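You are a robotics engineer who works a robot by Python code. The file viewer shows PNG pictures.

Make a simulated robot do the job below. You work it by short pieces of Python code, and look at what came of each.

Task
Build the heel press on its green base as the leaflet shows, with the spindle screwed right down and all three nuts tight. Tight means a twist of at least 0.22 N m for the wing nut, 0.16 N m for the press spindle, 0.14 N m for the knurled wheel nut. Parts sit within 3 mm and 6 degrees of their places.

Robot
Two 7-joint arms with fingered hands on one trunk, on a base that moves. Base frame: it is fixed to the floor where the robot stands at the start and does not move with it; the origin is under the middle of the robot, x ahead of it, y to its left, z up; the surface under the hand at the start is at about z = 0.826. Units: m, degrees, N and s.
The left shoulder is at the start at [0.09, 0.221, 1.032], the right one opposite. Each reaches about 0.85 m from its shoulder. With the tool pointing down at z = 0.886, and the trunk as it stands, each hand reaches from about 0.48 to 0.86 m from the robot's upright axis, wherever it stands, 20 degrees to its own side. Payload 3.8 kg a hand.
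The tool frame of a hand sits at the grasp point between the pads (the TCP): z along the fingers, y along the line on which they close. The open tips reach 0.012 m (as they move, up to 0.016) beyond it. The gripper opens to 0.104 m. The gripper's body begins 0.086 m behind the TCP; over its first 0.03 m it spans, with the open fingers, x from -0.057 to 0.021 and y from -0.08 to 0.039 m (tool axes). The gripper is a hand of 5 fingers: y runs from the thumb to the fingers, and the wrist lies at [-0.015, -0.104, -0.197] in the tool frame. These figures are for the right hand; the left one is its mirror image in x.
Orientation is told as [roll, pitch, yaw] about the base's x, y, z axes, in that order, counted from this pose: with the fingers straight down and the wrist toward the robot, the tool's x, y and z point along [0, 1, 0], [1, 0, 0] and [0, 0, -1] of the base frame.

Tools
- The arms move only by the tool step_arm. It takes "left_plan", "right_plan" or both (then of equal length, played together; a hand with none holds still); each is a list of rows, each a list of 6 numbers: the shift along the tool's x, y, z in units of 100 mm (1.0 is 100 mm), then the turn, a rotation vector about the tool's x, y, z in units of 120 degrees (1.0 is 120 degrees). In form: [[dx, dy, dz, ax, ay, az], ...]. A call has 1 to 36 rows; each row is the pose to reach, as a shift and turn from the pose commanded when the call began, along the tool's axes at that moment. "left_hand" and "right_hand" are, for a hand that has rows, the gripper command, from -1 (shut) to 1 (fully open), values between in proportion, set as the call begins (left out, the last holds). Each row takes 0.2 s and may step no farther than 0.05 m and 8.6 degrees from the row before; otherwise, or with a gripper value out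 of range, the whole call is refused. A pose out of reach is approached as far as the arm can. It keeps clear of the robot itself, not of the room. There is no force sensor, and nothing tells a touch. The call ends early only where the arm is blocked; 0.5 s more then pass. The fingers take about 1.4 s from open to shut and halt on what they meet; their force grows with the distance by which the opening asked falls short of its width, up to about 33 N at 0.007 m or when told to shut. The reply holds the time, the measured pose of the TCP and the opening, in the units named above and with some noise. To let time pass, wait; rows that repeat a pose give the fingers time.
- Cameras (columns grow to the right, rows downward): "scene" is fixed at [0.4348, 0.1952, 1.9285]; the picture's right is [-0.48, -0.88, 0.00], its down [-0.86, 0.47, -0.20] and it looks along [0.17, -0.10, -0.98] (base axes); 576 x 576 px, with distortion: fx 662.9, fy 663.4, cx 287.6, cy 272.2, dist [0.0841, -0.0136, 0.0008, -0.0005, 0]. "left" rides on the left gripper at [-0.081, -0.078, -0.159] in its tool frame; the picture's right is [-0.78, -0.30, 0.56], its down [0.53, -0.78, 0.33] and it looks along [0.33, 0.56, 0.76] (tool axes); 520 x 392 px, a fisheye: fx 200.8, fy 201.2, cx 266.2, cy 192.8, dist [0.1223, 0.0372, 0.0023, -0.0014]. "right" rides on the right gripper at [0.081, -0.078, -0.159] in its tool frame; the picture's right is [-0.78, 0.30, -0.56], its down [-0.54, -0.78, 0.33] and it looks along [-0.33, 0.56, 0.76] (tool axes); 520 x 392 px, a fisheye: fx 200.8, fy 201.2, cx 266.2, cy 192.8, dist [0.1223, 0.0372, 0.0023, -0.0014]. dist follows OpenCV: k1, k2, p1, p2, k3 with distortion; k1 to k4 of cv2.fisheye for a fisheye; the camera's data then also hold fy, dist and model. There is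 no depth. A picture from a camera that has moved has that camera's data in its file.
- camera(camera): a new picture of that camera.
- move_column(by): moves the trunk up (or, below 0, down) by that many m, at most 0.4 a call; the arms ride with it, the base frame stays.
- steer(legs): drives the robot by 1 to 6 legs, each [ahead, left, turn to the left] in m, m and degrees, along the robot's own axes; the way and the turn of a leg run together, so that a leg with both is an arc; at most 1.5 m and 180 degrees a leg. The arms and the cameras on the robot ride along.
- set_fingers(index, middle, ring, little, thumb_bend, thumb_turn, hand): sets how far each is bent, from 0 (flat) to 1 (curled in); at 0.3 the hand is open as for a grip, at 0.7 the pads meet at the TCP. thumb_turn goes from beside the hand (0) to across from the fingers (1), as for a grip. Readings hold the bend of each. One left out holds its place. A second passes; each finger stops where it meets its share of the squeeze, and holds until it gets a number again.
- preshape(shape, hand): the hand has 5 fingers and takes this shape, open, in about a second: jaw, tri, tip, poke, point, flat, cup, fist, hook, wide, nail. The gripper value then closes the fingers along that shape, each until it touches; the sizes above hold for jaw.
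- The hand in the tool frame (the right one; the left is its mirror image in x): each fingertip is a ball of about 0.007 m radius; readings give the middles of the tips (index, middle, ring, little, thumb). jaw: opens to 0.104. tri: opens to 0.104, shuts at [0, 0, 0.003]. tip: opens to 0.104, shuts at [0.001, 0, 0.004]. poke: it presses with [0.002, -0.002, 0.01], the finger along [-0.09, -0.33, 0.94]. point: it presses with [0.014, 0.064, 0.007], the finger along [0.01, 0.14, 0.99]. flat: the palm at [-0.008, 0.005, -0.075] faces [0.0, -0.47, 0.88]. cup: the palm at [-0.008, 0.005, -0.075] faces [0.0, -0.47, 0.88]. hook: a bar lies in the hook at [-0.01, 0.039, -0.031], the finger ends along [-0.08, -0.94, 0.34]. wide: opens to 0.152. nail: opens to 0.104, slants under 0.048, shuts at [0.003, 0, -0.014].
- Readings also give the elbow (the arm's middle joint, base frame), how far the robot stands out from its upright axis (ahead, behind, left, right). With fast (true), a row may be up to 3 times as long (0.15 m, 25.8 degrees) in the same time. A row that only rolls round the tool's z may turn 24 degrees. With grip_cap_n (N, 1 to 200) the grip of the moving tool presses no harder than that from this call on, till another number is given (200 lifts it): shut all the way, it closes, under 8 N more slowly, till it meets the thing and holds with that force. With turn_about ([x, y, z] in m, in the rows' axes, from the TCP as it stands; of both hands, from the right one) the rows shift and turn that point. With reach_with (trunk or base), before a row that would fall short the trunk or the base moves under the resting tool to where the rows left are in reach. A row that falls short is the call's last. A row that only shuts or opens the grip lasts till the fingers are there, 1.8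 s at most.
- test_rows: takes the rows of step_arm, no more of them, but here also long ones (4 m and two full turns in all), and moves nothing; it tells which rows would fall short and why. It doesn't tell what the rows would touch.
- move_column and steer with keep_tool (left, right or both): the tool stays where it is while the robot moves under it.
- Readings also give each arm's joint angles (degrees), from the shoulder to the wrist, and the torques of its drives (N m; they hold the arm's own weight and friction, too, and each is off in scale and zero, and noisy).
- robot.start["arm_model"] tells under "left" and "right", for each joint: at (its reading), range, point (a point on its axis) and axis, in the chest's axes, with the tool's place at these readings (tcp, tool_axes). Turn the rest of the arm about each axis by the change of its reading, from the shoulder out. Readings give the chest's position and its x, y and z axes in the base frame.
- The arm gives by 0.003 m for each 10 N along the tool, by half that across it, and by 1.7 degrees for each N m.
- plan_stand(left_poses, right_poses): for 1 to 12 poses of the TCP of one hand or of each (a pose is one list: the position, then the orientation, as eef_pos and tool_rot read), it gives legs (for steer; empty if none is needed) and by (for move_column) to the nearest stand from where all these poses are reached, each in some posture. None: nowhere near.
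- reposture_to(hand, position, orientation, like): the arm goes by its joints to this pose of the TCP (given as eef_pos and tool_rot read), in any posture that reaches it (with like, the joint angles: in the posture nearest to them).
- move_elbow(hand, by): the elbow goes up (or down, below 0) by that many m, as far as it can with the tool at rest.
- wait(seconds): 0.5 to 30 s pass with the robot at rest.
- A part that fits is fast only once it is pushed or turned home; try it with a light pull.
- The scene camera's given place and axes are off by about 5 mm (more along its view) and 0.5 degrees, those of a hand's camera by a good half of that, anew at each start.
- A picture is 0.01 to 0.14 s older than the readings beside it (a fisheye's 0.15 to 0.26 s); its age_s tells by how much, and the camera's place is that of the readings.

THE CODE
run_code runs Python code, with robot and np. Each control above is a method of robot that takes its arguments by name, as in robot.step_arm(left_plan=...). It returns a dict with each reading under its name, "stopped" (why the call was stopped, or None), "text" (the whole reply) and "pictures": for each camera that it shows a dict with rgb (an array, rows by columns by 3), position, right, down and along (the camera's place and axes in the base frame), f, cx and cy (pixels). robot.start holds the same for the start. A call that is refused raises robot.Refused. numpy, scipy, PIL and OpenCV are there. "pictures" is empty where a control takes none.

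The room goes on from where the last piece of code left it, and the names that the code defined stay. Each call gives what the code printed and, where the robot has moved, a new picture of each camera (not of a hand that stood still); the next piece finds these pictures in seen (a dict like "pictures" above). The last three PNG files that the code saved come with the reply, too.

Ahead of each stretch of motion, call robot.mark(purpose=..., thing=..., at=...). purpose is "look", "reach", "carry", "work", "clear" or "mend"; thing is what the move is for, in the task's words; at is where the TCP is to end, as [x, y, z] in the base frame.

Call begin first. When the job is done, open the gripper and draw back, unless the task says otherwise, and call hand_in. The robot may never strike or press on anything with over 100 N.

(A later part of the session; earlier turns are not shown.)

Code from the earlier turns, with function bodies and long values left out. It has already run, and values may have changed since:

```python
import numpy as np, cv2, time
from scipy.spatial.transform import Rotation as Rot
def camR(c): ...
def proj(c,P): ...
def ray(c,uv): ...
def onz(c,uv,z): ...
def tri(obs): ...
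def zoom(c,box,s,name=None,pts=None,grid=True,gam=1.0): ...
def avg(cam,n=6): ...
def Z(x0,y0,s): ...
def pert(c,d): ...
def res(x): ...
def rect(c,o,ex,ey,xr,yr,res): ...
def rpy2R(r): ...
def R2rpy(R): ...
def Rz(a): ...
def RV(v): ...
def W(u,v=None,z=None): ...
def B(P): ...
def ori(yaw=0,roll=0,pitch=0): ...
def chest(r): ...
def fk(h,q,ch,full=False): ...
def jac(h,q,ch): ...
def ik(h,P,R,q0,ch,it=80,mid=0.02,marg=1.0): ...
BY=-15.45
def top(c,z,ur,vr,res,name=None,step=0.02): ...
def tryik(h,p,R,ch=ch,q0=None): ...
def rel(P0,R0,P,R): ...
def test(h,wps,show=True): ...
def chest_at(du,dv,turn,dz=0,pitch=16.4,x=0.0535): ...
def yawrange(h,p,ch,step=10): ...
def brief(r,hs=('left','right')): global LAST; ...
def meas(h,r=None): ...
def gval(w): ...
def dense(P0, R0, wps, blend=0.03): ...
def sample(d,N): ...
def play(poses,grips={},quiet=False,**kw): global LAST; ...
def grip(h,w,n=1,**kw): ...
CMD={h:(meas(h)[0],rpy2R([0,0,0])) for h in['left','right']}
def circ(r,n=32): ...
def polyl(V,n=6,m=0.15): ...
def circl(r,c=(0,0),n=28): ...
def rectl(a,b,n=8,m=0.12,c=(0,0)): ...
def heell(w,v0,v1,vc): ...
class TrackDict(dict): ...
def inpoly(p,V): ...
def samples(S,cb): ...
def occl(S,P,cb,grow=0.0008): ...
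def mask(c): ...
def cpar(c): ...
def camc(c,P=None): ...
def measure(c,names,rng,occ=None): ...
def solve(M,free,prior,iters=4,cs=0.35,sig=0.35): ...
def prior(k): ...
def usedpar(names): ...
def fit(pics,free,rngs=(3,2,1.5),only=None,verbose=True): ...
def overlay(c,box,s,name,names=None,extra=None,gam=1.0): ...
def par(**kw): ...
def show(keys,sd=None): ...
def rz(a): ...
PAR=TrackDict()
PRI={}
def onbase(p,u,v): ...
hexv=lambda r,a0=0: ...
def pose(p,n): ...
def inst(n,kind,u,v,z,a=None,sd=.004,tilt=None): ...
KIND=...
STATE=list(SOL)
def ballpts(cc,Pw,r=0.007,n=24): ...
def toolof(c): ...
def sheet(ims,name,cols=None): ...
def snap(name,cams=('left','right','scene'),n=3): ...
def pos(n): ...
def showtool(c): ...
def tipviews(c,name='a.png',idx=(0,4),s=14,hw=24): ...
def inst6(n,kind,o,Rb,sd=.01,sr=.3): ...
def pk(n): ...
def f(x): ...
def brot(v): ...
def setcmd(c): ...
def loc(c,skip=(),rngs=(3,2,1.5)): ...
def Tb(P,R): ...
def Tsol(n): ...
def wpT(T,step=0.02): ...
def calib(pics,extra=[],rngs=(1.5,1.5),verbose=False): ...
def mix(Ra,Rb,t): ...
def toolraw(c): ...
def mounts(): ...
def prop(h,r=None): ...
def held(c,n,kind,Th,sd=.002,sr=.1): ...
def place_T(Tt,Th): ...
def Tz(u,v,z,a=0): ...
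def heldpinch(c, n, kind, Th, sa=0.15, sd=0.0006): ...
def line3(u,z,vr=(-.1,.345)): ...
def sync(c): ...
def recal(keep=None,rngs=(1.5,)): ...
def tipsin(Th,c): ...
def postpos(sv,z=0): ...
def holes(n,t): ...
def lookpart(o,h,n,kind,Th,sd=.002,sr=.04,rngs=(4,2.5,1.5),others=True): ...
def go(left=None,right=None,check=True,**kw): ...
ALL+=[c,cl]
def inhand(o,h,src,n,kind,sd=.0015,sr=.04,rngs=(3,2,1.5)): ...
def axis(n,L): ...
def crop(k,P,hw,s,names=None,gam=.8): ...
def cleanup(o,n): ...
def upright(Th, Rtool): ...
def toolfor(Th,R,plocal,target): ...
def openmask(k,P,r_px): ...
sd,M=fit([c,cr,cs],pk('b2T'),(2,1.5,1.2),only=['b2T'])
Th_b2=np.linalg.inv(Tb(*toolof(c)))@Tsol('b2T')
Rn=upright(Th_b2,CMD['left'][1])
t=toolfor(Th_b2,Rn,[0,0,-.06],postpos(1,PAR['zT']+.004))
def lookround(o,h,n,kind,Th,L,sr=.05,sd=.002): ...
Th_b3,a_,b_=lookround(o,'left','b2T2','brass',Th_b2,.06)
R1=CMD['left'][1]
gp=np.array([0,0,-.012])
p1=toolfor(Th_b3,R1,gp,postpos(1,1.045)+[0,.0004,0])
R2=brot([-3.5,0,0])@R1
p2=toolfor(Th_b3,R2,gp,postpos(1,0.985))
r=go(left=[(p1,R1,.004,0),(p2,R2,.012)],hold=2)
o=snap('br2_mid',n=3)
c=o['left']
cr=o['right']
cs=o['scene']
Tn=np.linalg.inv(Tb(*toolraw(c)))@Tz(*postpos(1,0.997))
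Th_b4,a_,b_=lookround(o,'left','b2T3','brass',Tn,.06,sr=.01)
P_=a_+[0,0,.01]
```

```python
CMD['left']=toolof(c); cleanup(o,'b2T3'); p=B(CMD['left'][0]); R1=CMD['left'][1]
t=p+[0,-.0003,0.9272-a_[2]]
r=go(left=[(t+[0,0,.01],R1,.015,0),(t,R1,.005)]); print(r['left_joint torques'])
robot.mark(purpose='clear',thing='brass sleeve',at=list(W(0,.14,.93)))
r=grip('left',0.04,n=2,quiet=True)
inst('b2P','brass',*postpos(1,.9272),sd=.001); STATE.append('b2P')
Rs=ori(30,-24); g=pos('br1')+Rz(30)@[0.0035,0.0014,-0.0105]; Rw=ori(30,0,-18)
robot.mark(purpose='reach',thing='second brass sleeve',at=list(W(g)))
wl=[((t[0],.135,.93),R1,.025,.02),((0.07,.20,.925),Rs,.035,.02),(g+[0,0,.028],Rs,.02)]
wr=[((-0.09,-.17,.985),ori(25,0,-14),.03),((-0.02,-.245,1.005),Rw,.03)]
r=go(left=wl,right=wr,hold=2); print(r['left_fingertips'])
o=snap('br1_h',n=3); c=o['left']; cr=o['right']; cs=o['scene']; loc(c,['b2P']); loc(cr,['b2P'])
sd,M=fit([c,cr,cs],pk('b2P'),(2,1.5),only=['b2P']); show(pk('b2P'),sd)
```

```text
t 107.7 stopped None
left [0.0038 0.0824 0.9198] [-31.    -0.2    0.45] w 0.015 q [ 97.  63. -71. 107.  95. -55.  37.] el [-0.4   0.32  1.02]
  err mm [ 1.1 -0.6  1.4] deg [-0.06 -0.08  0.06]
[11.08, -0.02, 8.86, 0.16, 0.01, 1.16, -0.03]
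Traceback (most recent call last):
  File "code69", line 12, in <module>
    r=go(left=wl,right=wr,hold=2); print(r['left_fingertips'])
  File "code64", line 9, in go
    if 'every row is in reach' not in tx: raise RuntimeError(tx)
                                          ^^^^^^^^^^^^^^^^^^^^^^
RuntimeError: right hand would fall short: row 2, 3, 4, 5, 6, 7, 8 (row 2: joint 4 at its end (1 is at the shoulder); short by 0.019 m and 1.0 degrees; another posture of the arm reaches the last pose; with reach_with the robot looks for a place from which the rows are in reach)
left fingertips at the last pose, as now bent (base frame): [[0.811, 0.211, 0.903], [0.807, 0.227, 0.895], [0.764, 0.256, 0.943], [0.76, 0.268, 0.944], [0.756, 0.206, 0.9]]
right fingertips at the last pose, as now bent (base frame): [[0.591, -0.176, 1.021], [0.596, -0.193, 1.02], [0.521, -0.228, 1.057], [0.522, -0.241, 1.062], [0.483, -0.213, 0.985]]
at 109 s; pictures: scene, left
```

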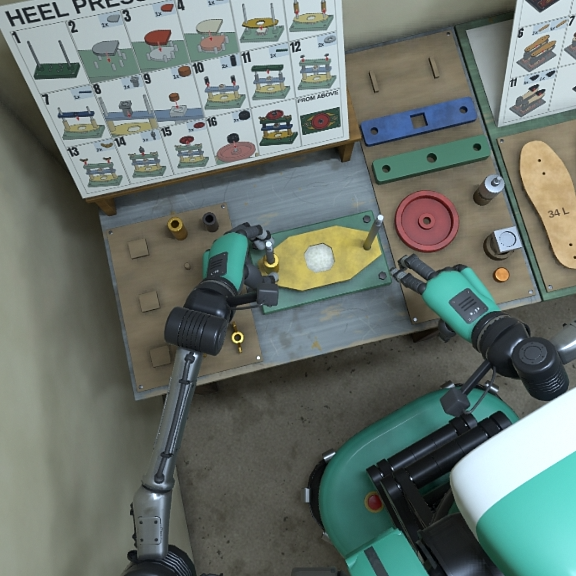

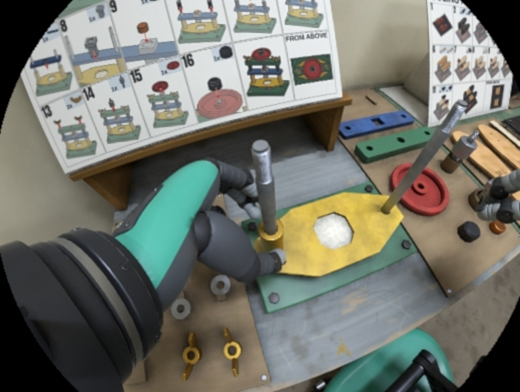

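```python
Rw=ori(33,0,-13)
wr=[((-0.085,-.15,1.0),ori(23,0,-6),.03),((-0.025,-.215,1.04),Rw,.03)]
r=go(left=wl,right=wr,hold=2); print(r['left_fingertips'])
o=snap('br1_h',n=3); c=o['left']; cr=o['right']; cs=o['scene']; loc(c,['b2P']); loc(cr,['b2P'])
sd,M=fit([c,cr,cs],pk('b2P'),(2,1.5),only=['b2P']); show(pk('b2P'),sd)
```

```text
t 111.9 stopped None
left [0.1064 0.2157 0.903 ] [-24.4    0.2   29.55] w 0.0387 q [101.  52. -75.  83.  73. -59.  55.] el [-0.35  0.3   1.02]
right [-0.0241 -0.2163  1.041 ] [  0.   -12.8   33.35] w 0.1034 q [ 133.   70.  -80.  133.  -96.   75. -130.] el [-0.19 -0.61  1.1 ]
  err mm [ 0.8 -1.8  0.5] deg [-0.45 -0.03 -0.45]
  err mm [ 0.9 -1.3  1. ] deg [-0.11  0.17  0.35]
[[-0.0089, 0.027, 0.0039], [0.0094, 0.0264, 0.0047], [0.0246, -0.0069, -0.0566], [0.0362, -0.0081, -0.0621], [-0.0002, -0.0281, 0.0033]]
br1_h left 283 med|r| 0.19 [-1.31  0.82  0.4  -0.11  0.32 -1.03]
br1_h left tool [107.3 216.6 902.8] [-24.39   0.17  29.78] | read [106.4 215.7 903. ] | cmd [105.6 217.5 902.5] [-24.   0.  30.]
br1_h right 801 med|r| 0.18 [ 0.9  -1.15  0.01  2.23  0.94 -3.21]
br1_h right tool [ -24.5 -215.5 1040.9] [ -0.1  -12.98  33.3 ] | read [ -24.1 -216.3 1041. ] | cmd [ -25. -215. 1040.] [ -0. -13.  33.]
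br1_h left 31 med|r| 0.17 [-1.31  0.82  0.4  -0.11  0.32 -1.03]
br1_h right 45 med|r| 0.14 [ 0.9  -1.15  0.01  2.23  0.94 -3.21]
br1_h scene 38 med|r| 0.27 [0 0 0 0 0 0]
b2P_u -0.60±0.07; b2P_v 79.27±0.11; b2P_z 926.92±0.24
at 112 s; pictures: scene, right, left
```

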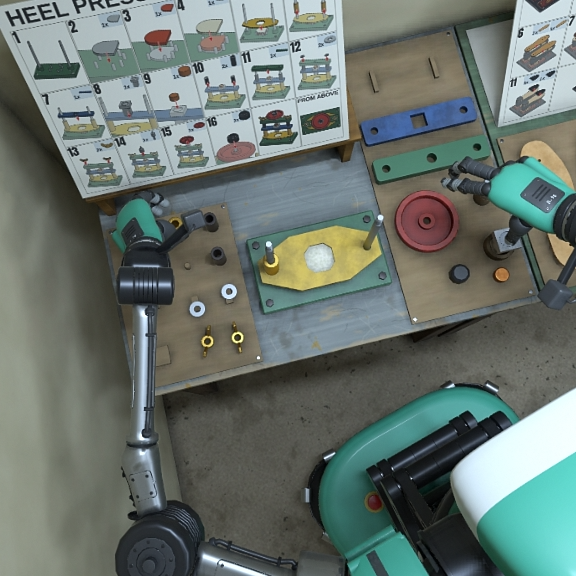

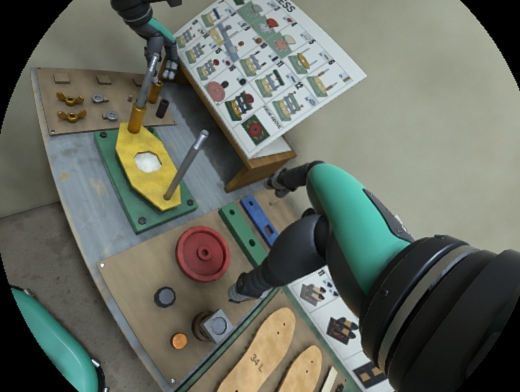

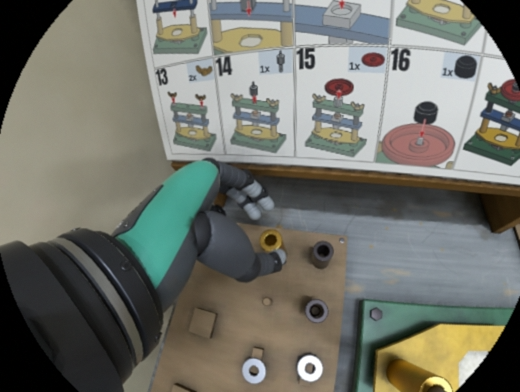

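```python
zoom(c,(150,20,500,175),5,'b.png',grid=False)
ALL+=[c,cr]; sync(c); sync(cr)
r=go(left=[(g,Rs,.01)],quiet=True)
r=grip('left',0.0,n=5,grip_cap_n=8); print(r['left_fingertips'],r['left_joint torques'])
o=snap('br1_g',('left',),n=4); c=o['left']; openmask(c,pos('br1'),14)
Th_b=inhand(o,'left','br1','b1G','brass',sr=.01); axis('b1G',.06); tipsin(Th_b,c)
cleanup(o,'b1G'); STATE.remove('br1'); CMD['left']=toolof(c)
Rn=brot([0,0,-22])@brot(Rz(30)@[2.0,0,0])@CMD['left'][1]; t=toolfor(Th_b,Rn,[0,0,-.012],postpos(-1,PAR['zT']+.007+.048)); p=B(CMD['left'][0])
robot.mark(purpose='carry',thing='second brass sleeve',at=list(W(t-[0,0,.168])))
r=go(left=[(p+[0,0,.024],CMD['left'][1],.012,.005),((0.065,.2,1.0),mix(CMD['left'][1],Rn,.3),.045,.05),((0.02,.12,1.11),Rn,.045,.04),(t+[0,.03,.02],Rn,.045,.025),(t,Rn,.012)],hold=2); print(r['left_fingertips'])
o=snap('br1_top',n=4); c=o['left']; cr=o['right']; cs=o['scene']
Th_b2,a_,b_=lookround(o,'left','b1T','brass',Th_b@np.block([[RV(Rz(30)@[-2,0,0]),np.zeros((3,1))],[np.zeros((1,3)),1]]),.06); print('off',(b_-postpos(-1,PAR['zT']))*1000)
P_=b_+[0,0,.025]; sheet([crop(c,P_,30,8,['b1T','thrR']),crop(cr,P_,48,5,['b1T','thrR']),crop(cs,P_,24,10,['b1T','thrR'])],'a.png')
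```

```text
t 115.0 stopped None
left [0.1059 0.217  0.8737] [-23.9   -0.1   30.15] w 0.0147 q [ 98.  53. -76.  84.  70. -56.  56.] el [-0.36  0.3   1.01]
  err mm [ 0.2 -0.5 -0.8] deg [ 0.14 -0.04  0.15]
[[-0.0089, 0.0103, 0.0048], [0.0088, 0.0099, 0.0041], [0.025, -0.0054, -0.0632], [0.0358, -0.0068, -0.0679], [-0.0006, -0.0216, 0.0031]] [13.75, 0.39, 8.65, 0.63, -0.26, 0.81, -0.05]
br1_g left tool [105.6 217.5 874.2] [-23.88  -0.26  30.19] | read [105.9 217.  873.7] | cmd [105.6 217.5 874.5] [-24.   0.  30.]
br1_g left 43 med|r| 0.21 [-0.15 -0.14 -0.27  1.27  0.24  0.36]
b1G_u 101.36±0.40; b1G_v 213.96±0.29; b1G_z 886.30±0.98; b1G_tx -0.08±0.29; b1G_ty -0.34±0.35; b1G_a 0.00±0.57
top [101.36 213.96 886.3 ] bottom [101.72 213.88 826.3 ] tilt(u,v of top) [-0.34  0.08]
tips in part [array([ 18.2,  -0. , -12.9]), array([  9.5,  14. , -19.4]), array([-13.6,  -8.9, -14.7])]
t 118.7 stopped None
left [ 0.003  -0.0783  1.0823] [-21.8   -0.2    8.25] w 0.0122 q [122.  32. -70. 101.  83. -81.  71.] el [-0.28  0.23  1.12]
  err mm [-1.3  0.7 -1.3] deg [0.06 0.08 0.07]
[[-0.0089, 0.0103, 0.0048], [0.0084, 0.0102, 0.0048], [0.0262, -0.0036, -0.0645], [0.0368, -0.0063, -0.0708], [0.0002, -0.0201, 0.0022]]
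br1_top left tool [   3.7  -78.7 1083.6] [-21.73  -0.11   8.18] | read [   3.   -78.3 1082.3] | cmd [   4.3  -79.  1083.6] [-21.88  -0.27   8.18]
br1_top left 25 med|r| 0.08 [ 0.27 -0.47 -0.53 -1.18 -0.08  0.15]
br1_top right 53 med|r| 0.43 [-0.38 -0.52 -0.81 -0.41  1.18 -1.65]
br1_top scene 34 med|r| 0.43 [0 0 0 0 0 0]
b1T_u -0.32±0.21; b1T_v -79.00±0.13; b1T_z 1093.69±0.16; b1T_tx -6.33±0.20; b1T_ty -0.64±0.32; b1T_a -0.01±2.86
top [  -0.32  -79.   1093.69] bottom [   0.47  -85.7  1034.07] tilt(u,v of top) [-0.75  6.4 ]
tips in part [array([ 16.9,  -0.6, -12.3]), array([  8.5,  13.8, -16.9]), array([-14.1,  -7.7, -12.3])]
off [ 1.3676 -5.0187  5.4055]
at 119 s; pictures: scene, left, b.png, a.png
```

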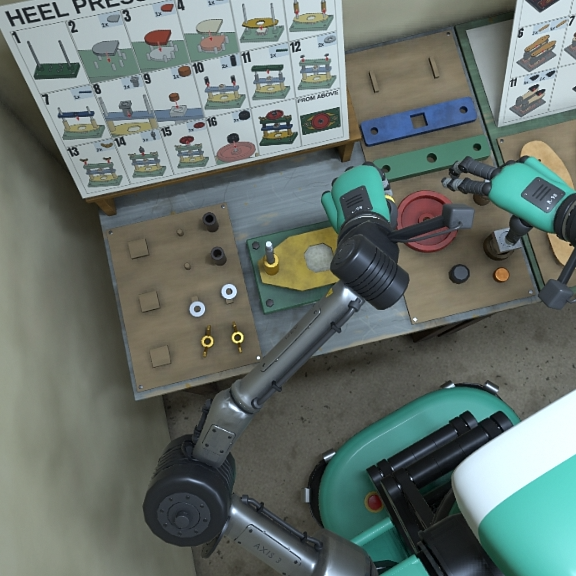

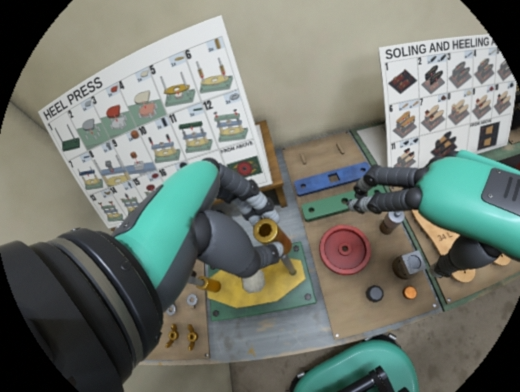

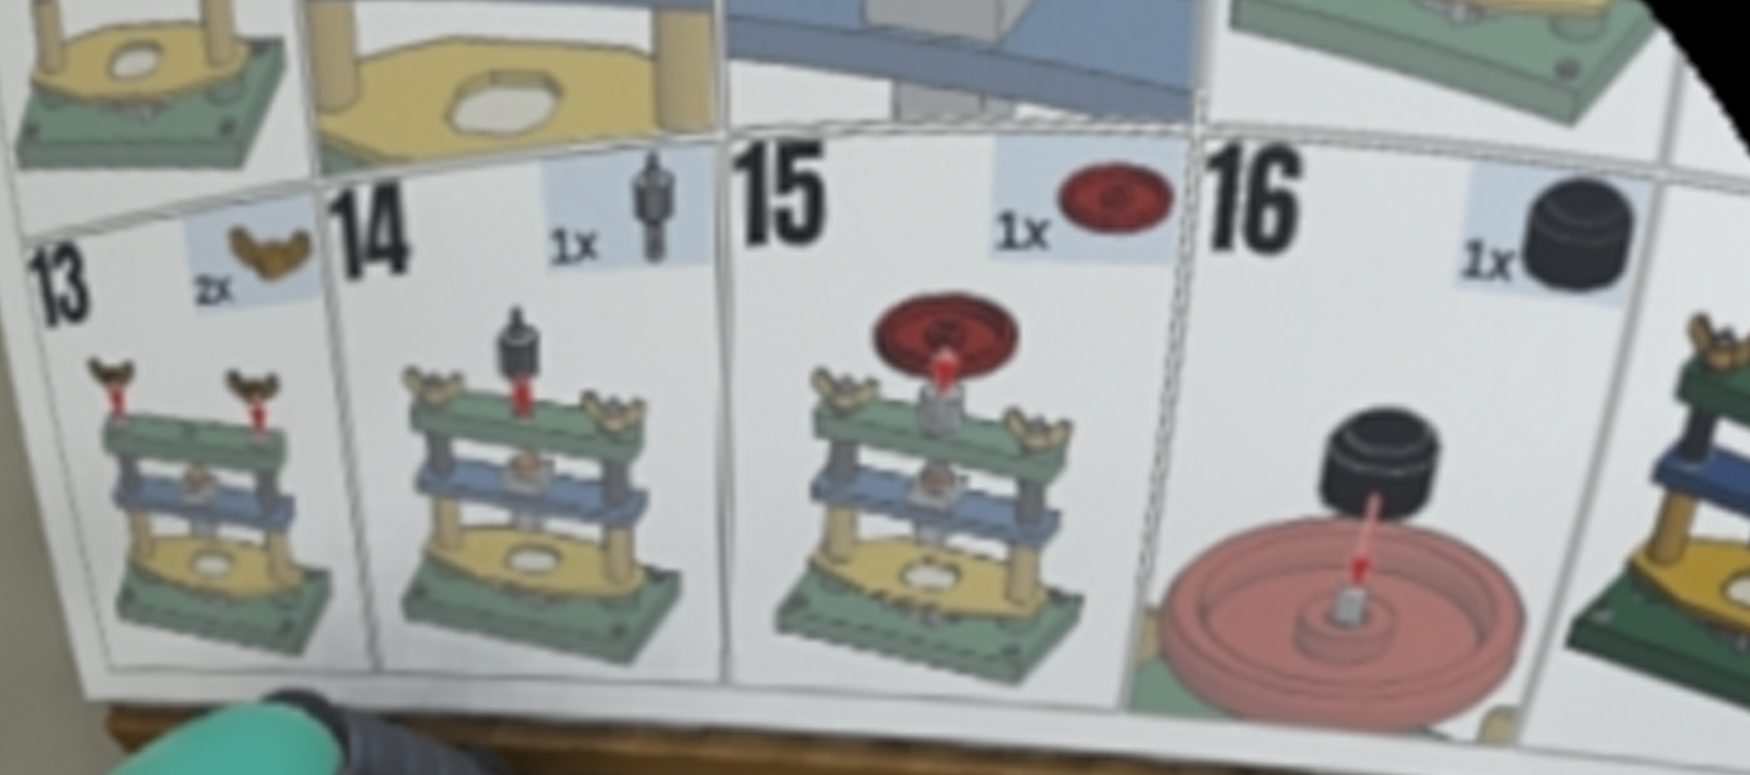

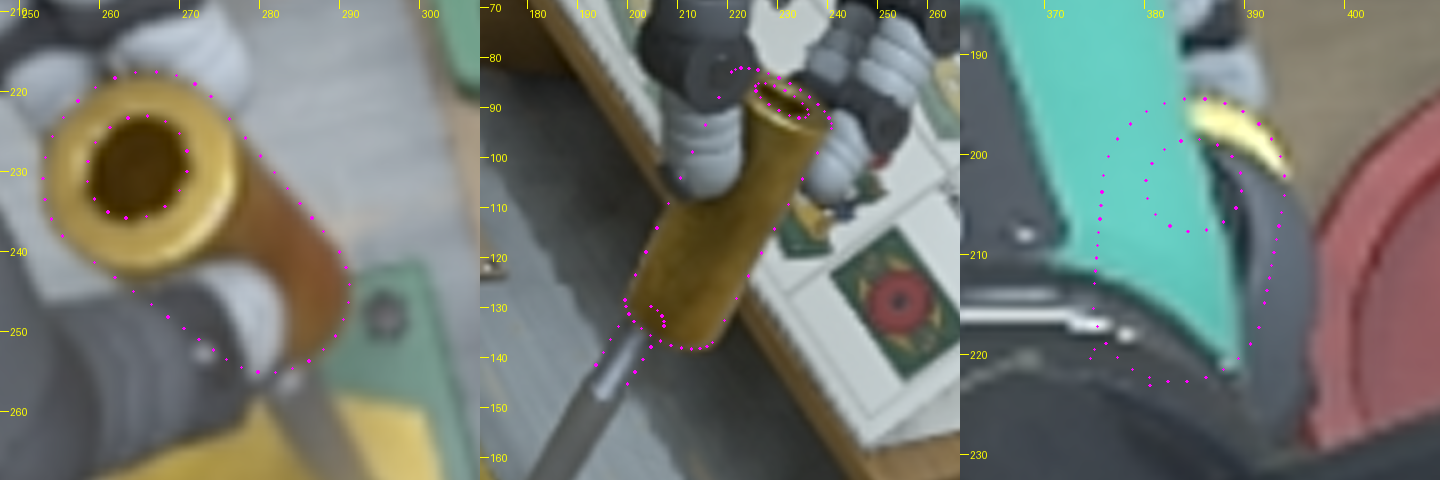

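```python
sd,M=fit([c,cr],pk('b1T'),(2,1.5,1.2),only=['b1T']); a_,b_=axis('b1T',.06); print('off',(b_-postpos(-1,PAR['zT']))*1000)
CMD['left']=toolof(c); Th_b2=np.linalg.inv(Tb(*toolof(c)))@Tsol('b1T'); cleanup(o,'b1T')
Rn=upright(Th_b2,CMD['left'][1]); t=toolfor(Th_b2,Rn,[0,0,-.06],postpos(-1,PAR['zT']+.004)+[0,.0008,0])
r=go(left=[(t,Rn,.004,.0005),(t-[0,0,.022],Rn,.006)],hold=2); print(r['left_fingertips'],r['left_joint torques'])
o=snap('br1_in',('left','right'),n=4); c=o['left']; cr=o['right']
Th_b3,a_,b_=lookround(o,'left','b1T2','brass',Th_b2,.06); print('off',(b_-postpos(-1,PAR['zT']))*1000,(a_-postpos(-1,PAR['zT']))*1000)
P_=b_+[0,0,.02]; sheet([crop(c,P_,30,8,['b1T2','thrR']),crop(cr,P_,48,5,['b1T2','thrR'])],'a.png')
```

```text
br1_top left 25 med|r| 0.11 [ 0.27 -0.47 -0.53 -1.18 -0.08  0.15]
br1_top right 53 med|r| 0.41 [-0.38 -0.52 -0.81 -0.41  1.18 -1.65]
top [  -0.47  -79.2  1093.83] bottom [   0.48  -85.68 1034.19] tilt(u,v of top) [-0.91  6.19]
off [ 1.3819 -5.0004  5.5258]
t 120.8 stopped None
left [ 0.0028 -0.0796  1.0619] [-15.7   -0.5    8.05] w 0.0122 q [125.  31. -74. 102.  82. -83.  71.] el [-0.28  0.23  1.12]
  err mm [-0.3 -1.3  1.4] deg [-0.17 -0.44 -0.12]
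[[-0.0089, 0.0103, 0.0048], [0.0084, 0.0102, 0.0048], [0.0262, -0.0036, -0.0645], [0.0368, -0.0063, -0.0708], [0.0002, -0.0201, 0.0022]] [11.71, -0.98, 8.09, -2.28, -0.67, 0.66, -0.05]
br1_in left tool [   2.7  -78.2 1061.8] [-15.6   -0.33   8.12] | read [   2.8  -79.6 1061.9] | cmd [   3.1  -78.3 1060.5] [-15.46  -0.09   8.17]
br1_in left 27 med|r| 0.11 [ 0.92 -0.04 -0.45 -0.27 -0.88  0.53]
br1_in right 53 med|r| 0.22 [-0.29 -0.58 -1.29  0.01  1.4  -1.79]
b1T2_u -0.99±0.26; b1T2_v -79.46±0.18; b1T2_z 1072.03±0.22; b1T2_tx -0.75±0.23; b1T2_ty 0.51±0.29; b1T2_a -0.00±2.86
top [  -0.99  -79.46 1072.03] bottom [  -1.25  -80.35 1012.03] tilt(u,v of top) [0.25 0.85]
tips in part [array([ 16.8,  -0.7, -12.5]), array([  8.3,  13.8, -16.9]), array([-14.3,  -7.8, -12.6])]
off [ -0.3474   0.3326 -16.6259] [-0.0859  1.224  43.3669]
at 121 s; pictures: scene, left, a.png
```

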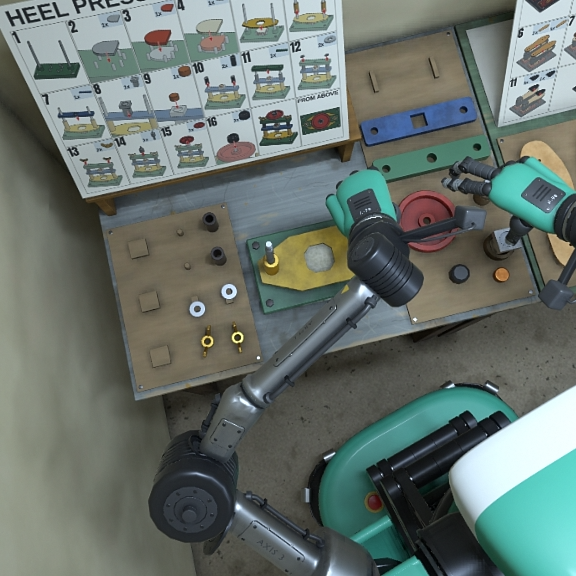

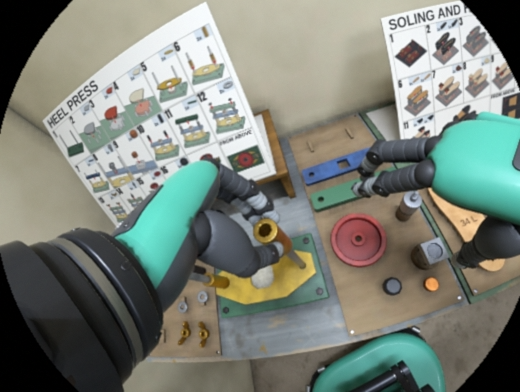

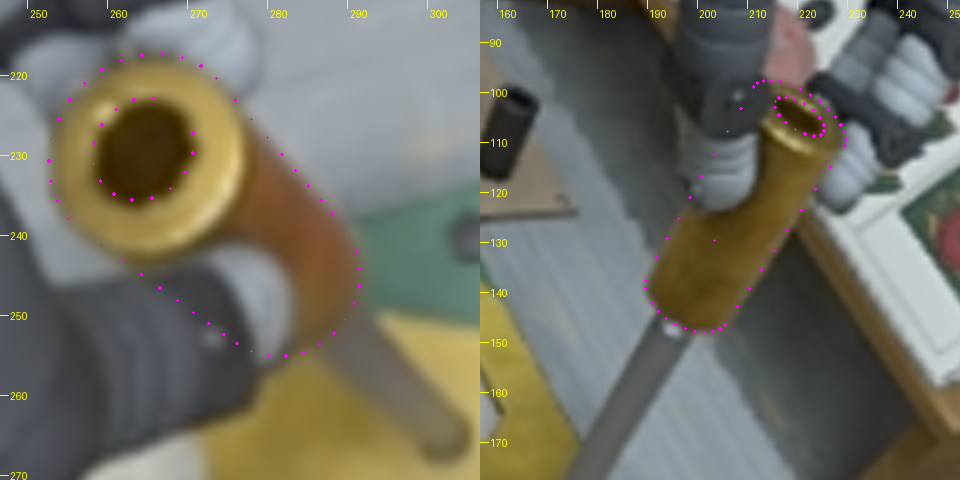

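```python
CMD['left']=toolof(c); cleanup(o,'b1T2'); R1=CMD['left'][1]
gp=np.array([0,0,-.0135]); gt=(Th_b3@np.r_[gp,1])[:3]
def at(R,z,sv,off=(0,0,0)): return postpos(sv,z)+off-Rz(-BY)@R@gt
R2=brot(Rz(8)@[-12,0,0])@R1
r=go(left=[(at(R1,1.04,-1,[0,.0002,0]),R1,.005,0),(at(R1,1.022,-1),R1,.01,0),(at(R2,.98,-1),R2,.009,0),(at(R2,.955,-1),R2,.012)],hold=1); print(r['left_fingertips'],r['left_joint torques'])
o=snap('br1_mid',('left','right'),n=3); c=o['left']; cr=o['right']
Tn=np.linalg.inv(Tb(*toolraw(c)))@Tz(*postpos(-1,0.9685))
Th_b4,a_,b_=lookround(o,'left','b1T3','brass',Tn,.06,sr=.01)
P_=a_+[0,0,.01]; sheet([crop(c,P_,60,4,['b1T3','thrR']),crop(cr,P_,60,4,['b1T3','thrR'])],'a.png')
```

```text
t 124.0 stopped None
left [ 0.003  -0.0782  0.9567] [-27.8   -0.2    8.15] w 0.0125 q [109.  42. -77. 115.  71. -66.  80.] el [-0.31  0.27  1.05]
  err mm [ 0.3  0.4 -1.3] deg [-0.21  0.07 -0.04]
[[-0.009, 0.0115, 0.0046], [0.009, 0.01, 0.0043], [0.0262, -0.0036, -0.0645], [0.0368, -0.0063, -0.0708], [0.0002, -0.0201, 0.0022]] [11.5, -0.66, 8.57, -0.4, -0.5, 0.61, -0.02]
br1_mid left tool [  2.7 -78.3 957.1] [-27.76  -0.18   8.18] | read [  3.  -78.2 956.7] | cmd [  2.7 -78.6 958. ] [-27.6   -0.3    8.19]
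br1_mid left 17 med|r| 0.40 [-0.11  0.23  0.03 -2.6   0.48 -0.1 ]
br1_mid right 41 med|r| 0.18 [-0.59 -0.56 -0.74 -0.31  1.03 -1.75]
b1T3_u -1.24±0.30; b1T3_v -79.99±0.17; b1T3_z 966.88±0.48; b1T3_tx -0.69±0.27; b1T3_ty -0.14±0.33; b1T3_a 0.00±0.57
top [ -1.24 -79.99 966.88] bottom [ -1.25 -80.72 906.89] tilt(u,v of top) [0.01 0.69]
tips in part [array([16.7, -6.6, -9.7]), array([ 13. ,   9.2, -17.6]), array([-15.8,  -1.9, -11.9])]
at 124 s; pictures: scene, left, a.png
```

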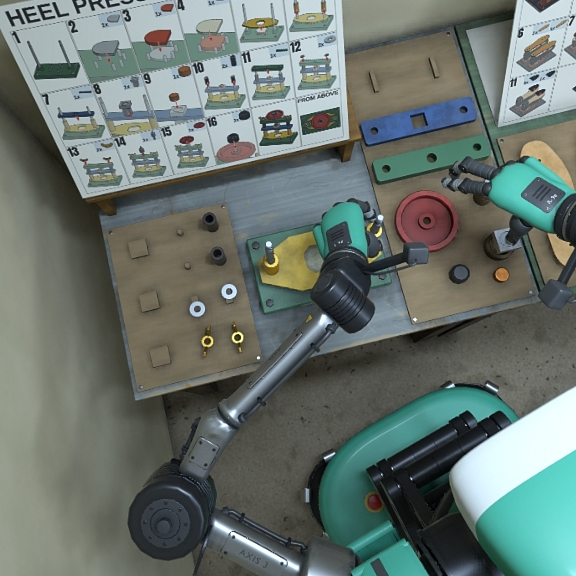

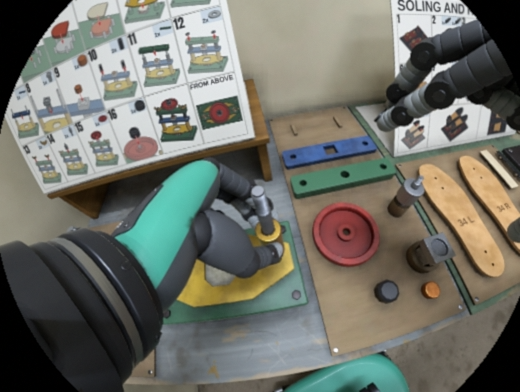

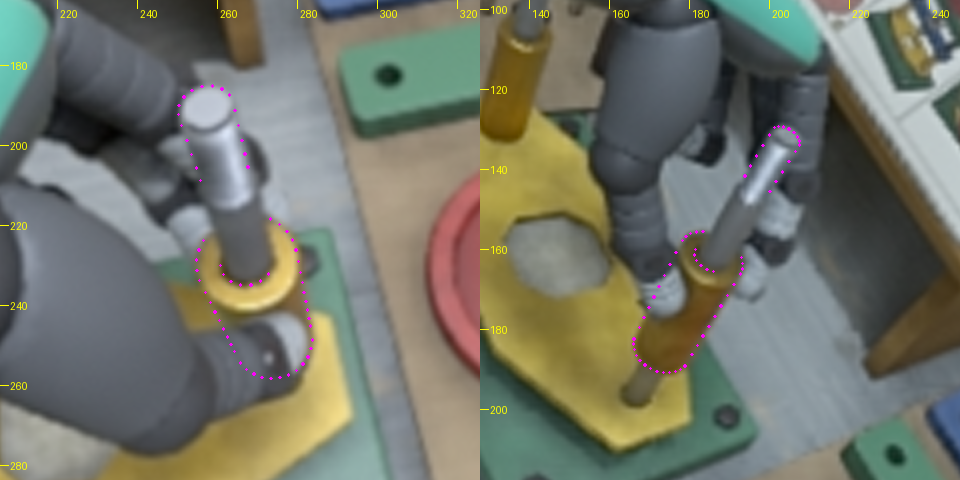

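```python
CMD['left']=toolof(c); cleanup(o,'b1T3'); p=B(CMD['left'][0]); R1=CMD['left'][1]
t=p+[0,-.0003,0.9268-a_[2]]
r=go(left=[(t+[0,0,.01],R1,.015,0),(t,R1,.005)]); print(r['left_joint torques'])
robot.mark(purpose='clear',thing='second brass sleeve',at=list(W(0.02,.23,.96)))
r=grip('left',0.042,n=2,quiet=True)
inst('b1P','brass',*postpos(-1,.927),sd=.001); STATE.append('b1P')
Rb_=ori(0.1,0,-0.7); gb=pos('blu')+[0.0008,0,0]; gb[2]=0.838
wl=[((t[0],-.068,.96),R1,.03,.01),((0,-.055,1.062),R1,.045,.03),((0,.12,1.075),ori(0,-25),.045,.05),((0.025,.225,.96),ori(0,-25),.04)]
wr=[((0.15,-.232,.96),ori(5),.04,.05),(gb+[0,0,.022],Rb_,.02)]
robot.mark(purpose='reach',thing='blue bar',at=list(W(gb)))
r=go(left=wl,right=wr,rw=0.06,hold=2); print(r['right_fingertips'],r['right_joint torques'])
o=snap('blu_h',n=3); c=o['right']; cl=o['left']; cs=o['scene']; loc(c); loc(cl,['b1P'])
sd,M=fit([c,cl,cs],pk('b1P')+pk('b2P'),(2,1.5),only=['b1P','b2P'],verbose=False); show(pk('b1P')+pk('b2P'),sd)
```

```text
t 125.9 stopped None
left [ 0.0026 -0.0801  0.9163] [-27.9   -0.4    8.05] w 0.0127 q [106.  43. -81. 117.  66. -62.  82.] el [-0.31  0.27  1.03]
  err mm [-0.1 -1.4 -0.8] deg [-0.11 -0.23 -0.13]
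[10.07, -0.91, 6.84, -0.71, -0.34, 0.42, -0.16]
t 130.9 stopped None
left [0.0253 0.2242 0.9596] [-25.     0.3    0.05] w 0.0406 q [103.  61. -67.  82. 103. -69.  13.] el [-0.39  0.32  1.03]
right [ 0.201  -0.2324  0.8584] [-0.1  -0.5  -0.05] w 0.0589 q [ 117.   46. -100.   89. -116.   69. -115.] el [-0.1  -0.51  1.06]
  err mm [ 0.3 -0.8 -0.4] deg [-0.    0.3   0.05]
  err mm [-0.9 -1.5 -1.6] deg [-0.1   0.2  -0.15]
[[0.0087, 0.0363, 0.0037], [-0.0089, 0.0365, 0.0041], [-0.0249, -0.0068, -0.0569], [-0.0373, -0.0081, -0.062], [-0.0004, -0.0384, 0.0033]] [17.86, 0.27, 7.47, -1.21, -0.59, -0.33, -0.1]
blu_h right 177 med|r| 0.20 [ 0.12  0.01 -0.86 -0.76  0.43  0.35]
blu_h right tool [ 200.7 -231.5  859.6] [-0.03 -0.57 -0.13] | read [ 201.  -232.4  858.4] | cmd [ 201.9 -230.9  860. ] [ 0.  -0.7  0.1]
blu_h left 748 med|r| 0.16 [ 0.93  0.52 -0.25 -0.28  0.3  -1.72]
blu_h left tool [ 26.  224.7 959.7] [-24.95   0.34   0.1 ] | read [ 25.3 224.2 959.6] | cmd [ 25. 225. 960.] [-25.   0.  -0.]
b1P_u -1.57±0.13; b1P_v -80.96±0.20; b1P_z 927.43±0.32; b2P_u -0.84±0.12; b2P_v 79.23±0.17; b2P_z 927.47±0.40
at 131 s; pictures: scene, right, left
```

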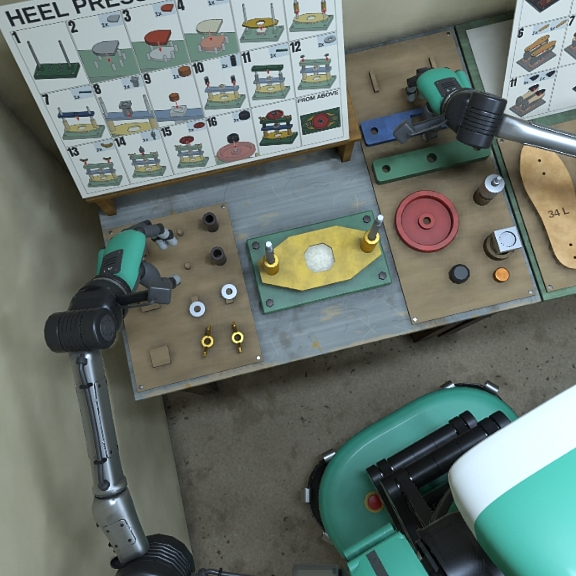

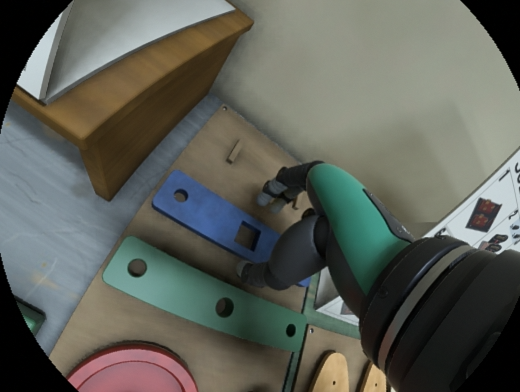

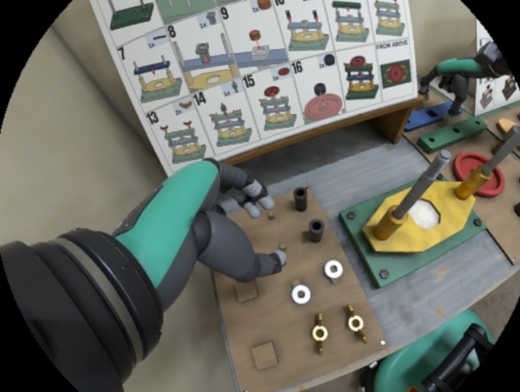

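```python
ALL+=[c,cl]; sync(c); sync(cl); gb=pos('blu')+[0.0008,0.0002,0]; gb[2]=0.8375
r=go(right=[(gb,Rb_,.008)]); print(r['right_joint torques'])
r=grip('right',0.0,n=6,grip_cap_n=10); print(r['right_fingertips'],r['right_joint torques'])
o=snap('blu_g',('right',),n=4); c=o['right']
Th_u=inhand(o,'right','blu','uG','blue',sd=.001,sr=.01); tipsin(Th_u,c); cleanup(o,'uG'); STATE.remove('blu'); ALL.append(c)
robot.mark(purpose='carry',thing='blue bar',at=list(W(0,0,.94)))
r=go(right=[(gb+[0,0,.02],Rb_,.007)],hold=2); print(r['right_fingertips'],r['right_joint torques'])
o=snap('blu_l',('right',),n=4); c=o['right']
Th_u=lookpart(o,'right','uH','blue',Th_u,sd=.001,sr=.04); tipsin(Th_u,c); print(np.degrees(Rot.from_matrix(Tsol('uH')[:3,:3]).as_rotvec()))
overlay(c,(140,150,330,310),4,'a.png',['uH']); cleanup(o,'uH')
```

```text
t 131.9 stopped None
right [ 0.2035 -0.2309  0.8376] [-0.1  -0.5  -0.05] w 0.0589 q [ 115.   45. -101.   88. -118.   67. -114.] el [-0.1  -0.5   1.06]
  err mm [ 1.6 -0.2  0.1] deg [-0.1   0.2  -0.15]
[17.63, -0.19, 7.29, -0.94, -0.66, -0.36, -0.05]
t 134.1 stopped None
right [ 0.2033 -0.2309  0.8378] [-0.1  -0.6  -0.05] w 0.038 q [ 115.   45. -101.   88. -118.   67. -114.] el [-0.1  -0.51  1.06]
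  err mm [ 1.4 -0.2  0.3] deg [-0.1   0.1  -0.15]
[[0.0095, 0.0269, 0.0044], [-0.0097, 0.0254, 0.0032], [-0.0243, -0.0061, -0.0637], [-0.0362, -0.0079, -0.0692], [0.0011, -0.0289, 0.0033]] [17.76, -0.08, 7.58, -1.17, -0.57, -0.39, -0.08]
blu_g right tool [ 202.1 -230.   837.9] [-0.05 -0.76 -0.02] | read [ 203.3 -230.9  837.8] | cmd [ 201.9 -230.7  837.5] [ 0.  -0.7  0.1]
blu_g right 64 med|r| 0.11 [-0.07  0.08  0.42  1.42 -0.98 -1.17]
uG_u 200.94±0.19; uG_v -230.44±0.08; uG_z 836.21±0.25; uG_tx -0.05±0.20; uG_ty -0.21±0.44; uG_a -0.16±0.19
tips in part [array([28.1,  9.9, -2.4]), array([26.6, -9.3, -1.2]), array([-27.7,   1.5,  -1.9])]
t 135.2 stopped None
right [ 0.2036 -0.2318  0.8579] [-0.1  -0.5  -0.05] w 0.0384 q [ 117.   45. -100.   88. -116.   69. -115.] el [-0.1  -0.51  1.07]
  err mm [ 1.7 -1.1  0.4] deg [-0.1   0.2  -0.15]
[[0.0095, 0.0269, 0.0044], [-0.0097, 0.0254, 0.0032], [-0.025, -0.0036, -0.0653], [-0.0366, -0.0058, -0.0703], [0.0001, -0.0281, 0.0028]] [19.59, 0.36, 8.53, -1.18, -0.84, -0.39, -0.03]
blu_l right tool [ 203.2 -230.3  858. ] [-0.1  -0.61  0.04] | read [ 203.6 -231.8  857.9] | cmd [ 201.9 -230.7  857.5] [ 0.  -0.7  0.1]
blu_l right 64 med|r| 0.15 [-0.86 -0.86  0.79  1.61 -0.98 -0.23]
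uH_u 202.18±0.18; uH_v -230.55±0.08; uH_z 856.23±0.24; uH_tx -0.45±0.20; uH_ty 0.10±0.63; uH_a 0.25±0.19
tips in part [array([28. ,  9.7, -2.3]), array([26.4, -9.5, -1.2]), array([-27.1,   0.5,  -1.4])]
[-0.5347  0.0376  0.2053]
at 135 s; pictures: scene, right, a.png
```

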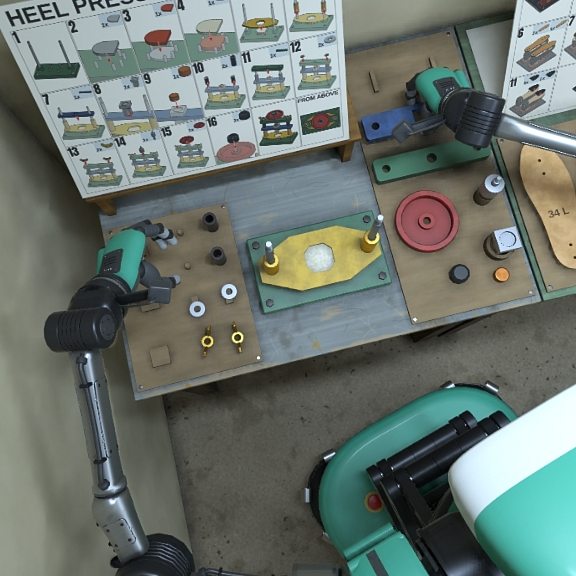

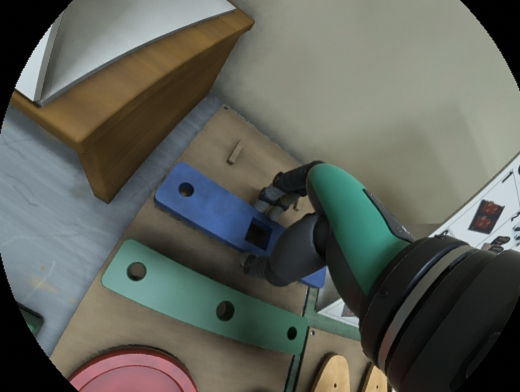

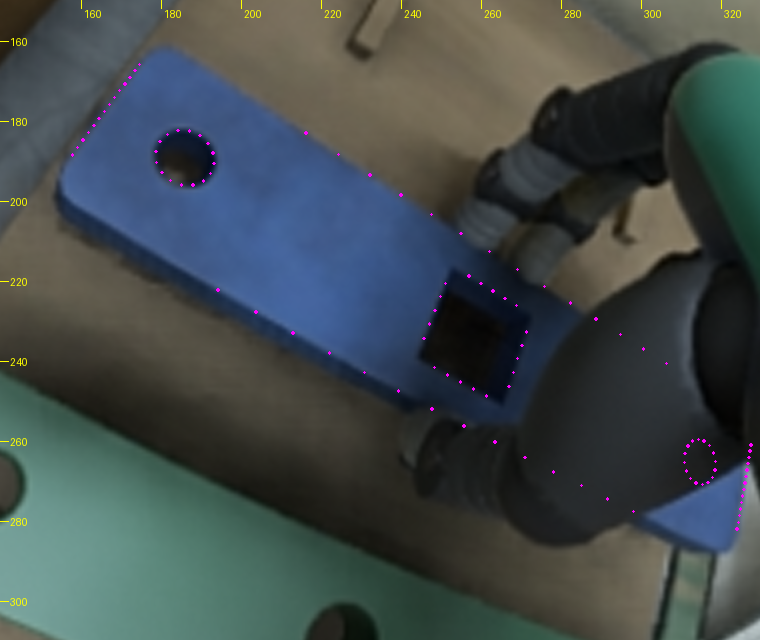

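```python
def barl(a,b,rc=.009):
    s=np.linspace(-(b-rc),b-rc,24); t=np.linspace(-(a-rc),a-rc,6)
    p=np.vstack([np.c_[a+0*s,s],np.c_[-t,b+0*t],np.c_[-a+0*s,-s],np.c_[t,-b+0*t]]); T=np.vstack([np.tile([0,1.],(24,1)),np.tile([-1.,0],(6,1)),np.tile([0,-1.],(24,1)),np.tile([1.,0],(6,1))])
    return p,T,np.array([[a,-b],[a,b],[-a,b],[-a,-b]])
PAR['ut']=0.0102; PRI['ut']=(.0102,.001); PAR['et']=.0182; PRI['et']=(.0182,.001)
KIND['blue']=lambda p:dict(z0=-p['ut'],z1=0,out=barl(p['uw'],p['ul']),holes=[circl(p['hr'],(0,p['hs']),16),circl(p['hr'],(0,-p['hs']),16),rectl(p['uq'],p['uq'],5,.2)])
KIND['green']=lambda p:dict(z0=-p['et'],z1=0,out=barl(p['ew'],p['el']),holes=[circl(p['hr'],(0,p['hs']),16),circl(p['hr'],(0,-p['hs']),16),circl(p['em'],n=16)])
KIND['blue_b']=lambda p:dict(KIND['blue'](p),bot=1); KIND['green_b']=lambda p:dict(KIND['green'](p),bot=1)
sync(c); Tg=place_T(Tz(PAR['B_u'],PAR['B_v'],1.050,PAR['B_a']),Th_u); w=wpT(Tg,0.015)
wr=[((0.19,-.227,.91),Rb_,.03,.03),((0.07,-.22,1.06),w[1],.04,.06),((0.0,-.1,1.072),w[1],.04,.05),(w[0]+[0,0,.01],w[1],.03,.01),w]
r=go(right=wr,hold=2); print(r['right_fingertips'],r['right_joint torques'])
o=snap('blu_top',n=4); c=o['right']; cl=o['left']; cs=o['scene']
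Th_u2=lookpart(o,'right','uT','blue_b',Th_u,sd=.0015,sr=.05,rngs=(6,4,2.5,1.5)); holes('uT',PAR['ut']); tipsin(Th_u2,c)
sheet([crop(cl,postpos(1,1.035),45,6),crop(c,postpos(1,1.035),45,6),crop(cs,postpos(1,1.035),30,9)],'a.png')
```

```text
t 138.7 stopped None
right [-0.0017 -0.0011  1.0511] [ 0.3  -0.9   0.05] w 0.0379 q [137.  10. -88.  84. -99.  99. -94.] el [-0.12 -0.34  1.18]
  err mm [-1.7 -0.6 -0.7] deg [-0.14 -0.25  0.1 ]
[[0.0095, 0.0269, 0.0044], [-0.0097, 0.0254, 0.0032], [-0.025, -0.0036, -0.0653], [-0.0366, -0.0058, -0.0703], [0.0001, -0.0281, 0.0028]] [16.67, 3.96, 6.84, -3.29, -0.97, -0.19, -0.04]
blu_top right tool [  -1.9   -1.  1052. ] [ 0.45 -0.92 -0.09] | read [  -1.7   -1.1 1051.1] | cmd [  -0.1   -0.4 1051.8] [ 0.44 -0.65 -0.05]
blu_top left 58 med|r| 0.25 [ 0.21  0.42  0.6  -0.78 -1.33  0.78]
blu_top right 83 med|r| 0.20 [-0.49 -0.41  0.68 -0.23  0.1  -0.51]
blu_top scene 26 med|r| 0.24 [0 0 0 0 0 0]
uT_u -2.72±0.09; uT_v -1.18±0.09; uT_z 1049.13±0.16; uT_tx -0.51±0.10; uT_ty 0.95±0.28; uT_a -0.22±0.07
tilt [-0.5   0.68 -0.14]
hole underside 1 [-1.41 -0.59  9.58]
hole underside -1 [-2.13 -0.59 10.97]
tips in part [array([27.8,  9.8, -0.6]), array([26.3, -9.4,  0.2]), array([-27.2,   0.3,  -0.7])]
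at 139 s; pictures: scene, right, a.png
```

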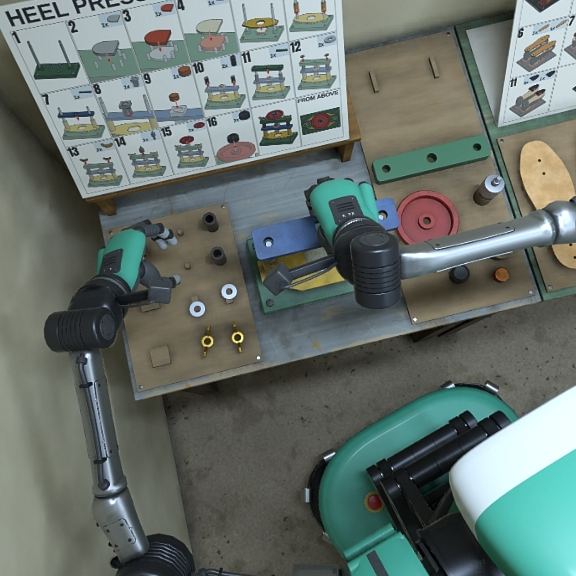

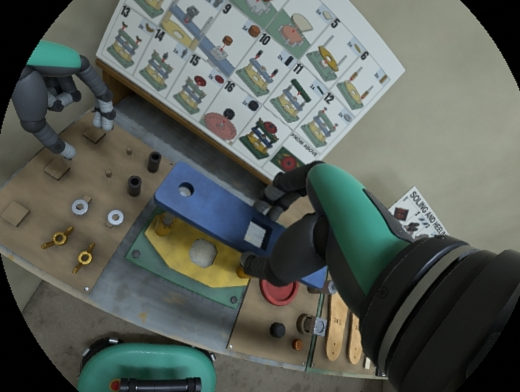

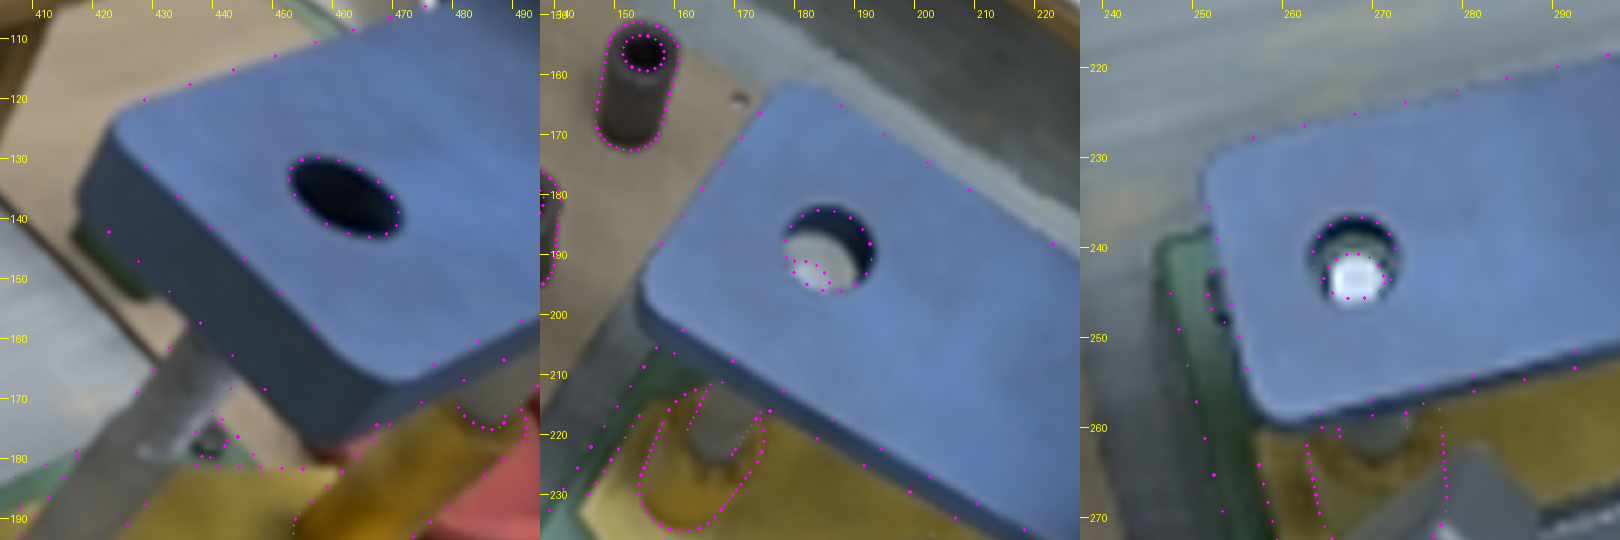

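```python
cleanup(o,'uT'); CMD['right']=toolof(c)
Tt=Tz(PAR['B_u'],PAR['B_v'],1.045,PAR['B_a']); w=wpT(place_T(Tt,Th_u2),0.003); p=w[0]
r=go(right=[w+(0.0005,),((p[0],p[1],1.018),w[1],.007,0),((p[0],p[1],.998),w[1],.005,0),((p[0],p[1],.975),w[1],.01)],hold=1); print(r['right_fingertips'],r['right_joint torques'])
o=snap('blu_mid',n=3); c=o['right']; cl=o['left']; cs=o['scene']
Th_u3=lookpart(o,'right','uT2','blue_b',Th_u2,sd=.0015,sr=.04,rngs=(4,2.5,1.5)); holes('uT2',.005); tipsin(Th_u3,c)
sheet([crop(cl,postpos(1,.975),45,5),crop(c,postpos(1,.975),45,5)],'a.png')
```

```text
t 141.7 stopped None
right [-0.0005 -0.0008  0.9734] [ 0.8  -1.5   0.35] w 0.0372 q [ 131.   12.  -94.   93. -104.   93.  -86.] el [-0.11 -0.35  1.15]
  err mm [-0.2 -0.3 -1.6] deg [-0.15  0.1   0.18]
[[0.0084, 0.0253, 0.0045], [-0.009, 0.0259, 0.0038], [-0.025, -0.0036, -0.0653], [-0.037, -0.0062, -0.0696], [0.001, -0.028, 0.0035]] [17.14, 2.19, 7.31, -3.18, -0.96, -0.06, -0.06]
blu_mid right tool [ -0.5  -0.4 975.1] [ 0.77 -1.61  0.41] | read [ -0.5  -0.8 973.4] | cmd [ -0.3  -0.5 975. ] [ 0.95 -1.6   0.16]
blu_mid left 104 med|r| 0.18 [ 0.3   0.44  0.16 -0.78 -1.7   0.54]
blu_mid right 72 med|r| 0.17 [ 0.9  -2.13 -1.17  0.1   2.05 -0.58]
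blu_mid scene 32 med|r| 0.30 [0 0 0 0 0 0]
uT2_u -1.77±0.06; uT2_v -0.56±0.09; uT2_z 972.09±0.12; uT2_tx 1.42±0.08; uT2_ty -1.02±0.34; uT2_a -0.30±0.05
tilt [ 1.24 -1.03  0.05]
hole underside 1 [ -0.53   0.22 -59.84]
hole underside -1 [ -0.69   0.25 -63.29]
tips in part [array([26.7,  8.8, -1.3]), array([27.4, -8.6, -0.5]), array([-26.6,   1. ,  -0.8])]
at 142 s; pictures: scene, right, a.png
```

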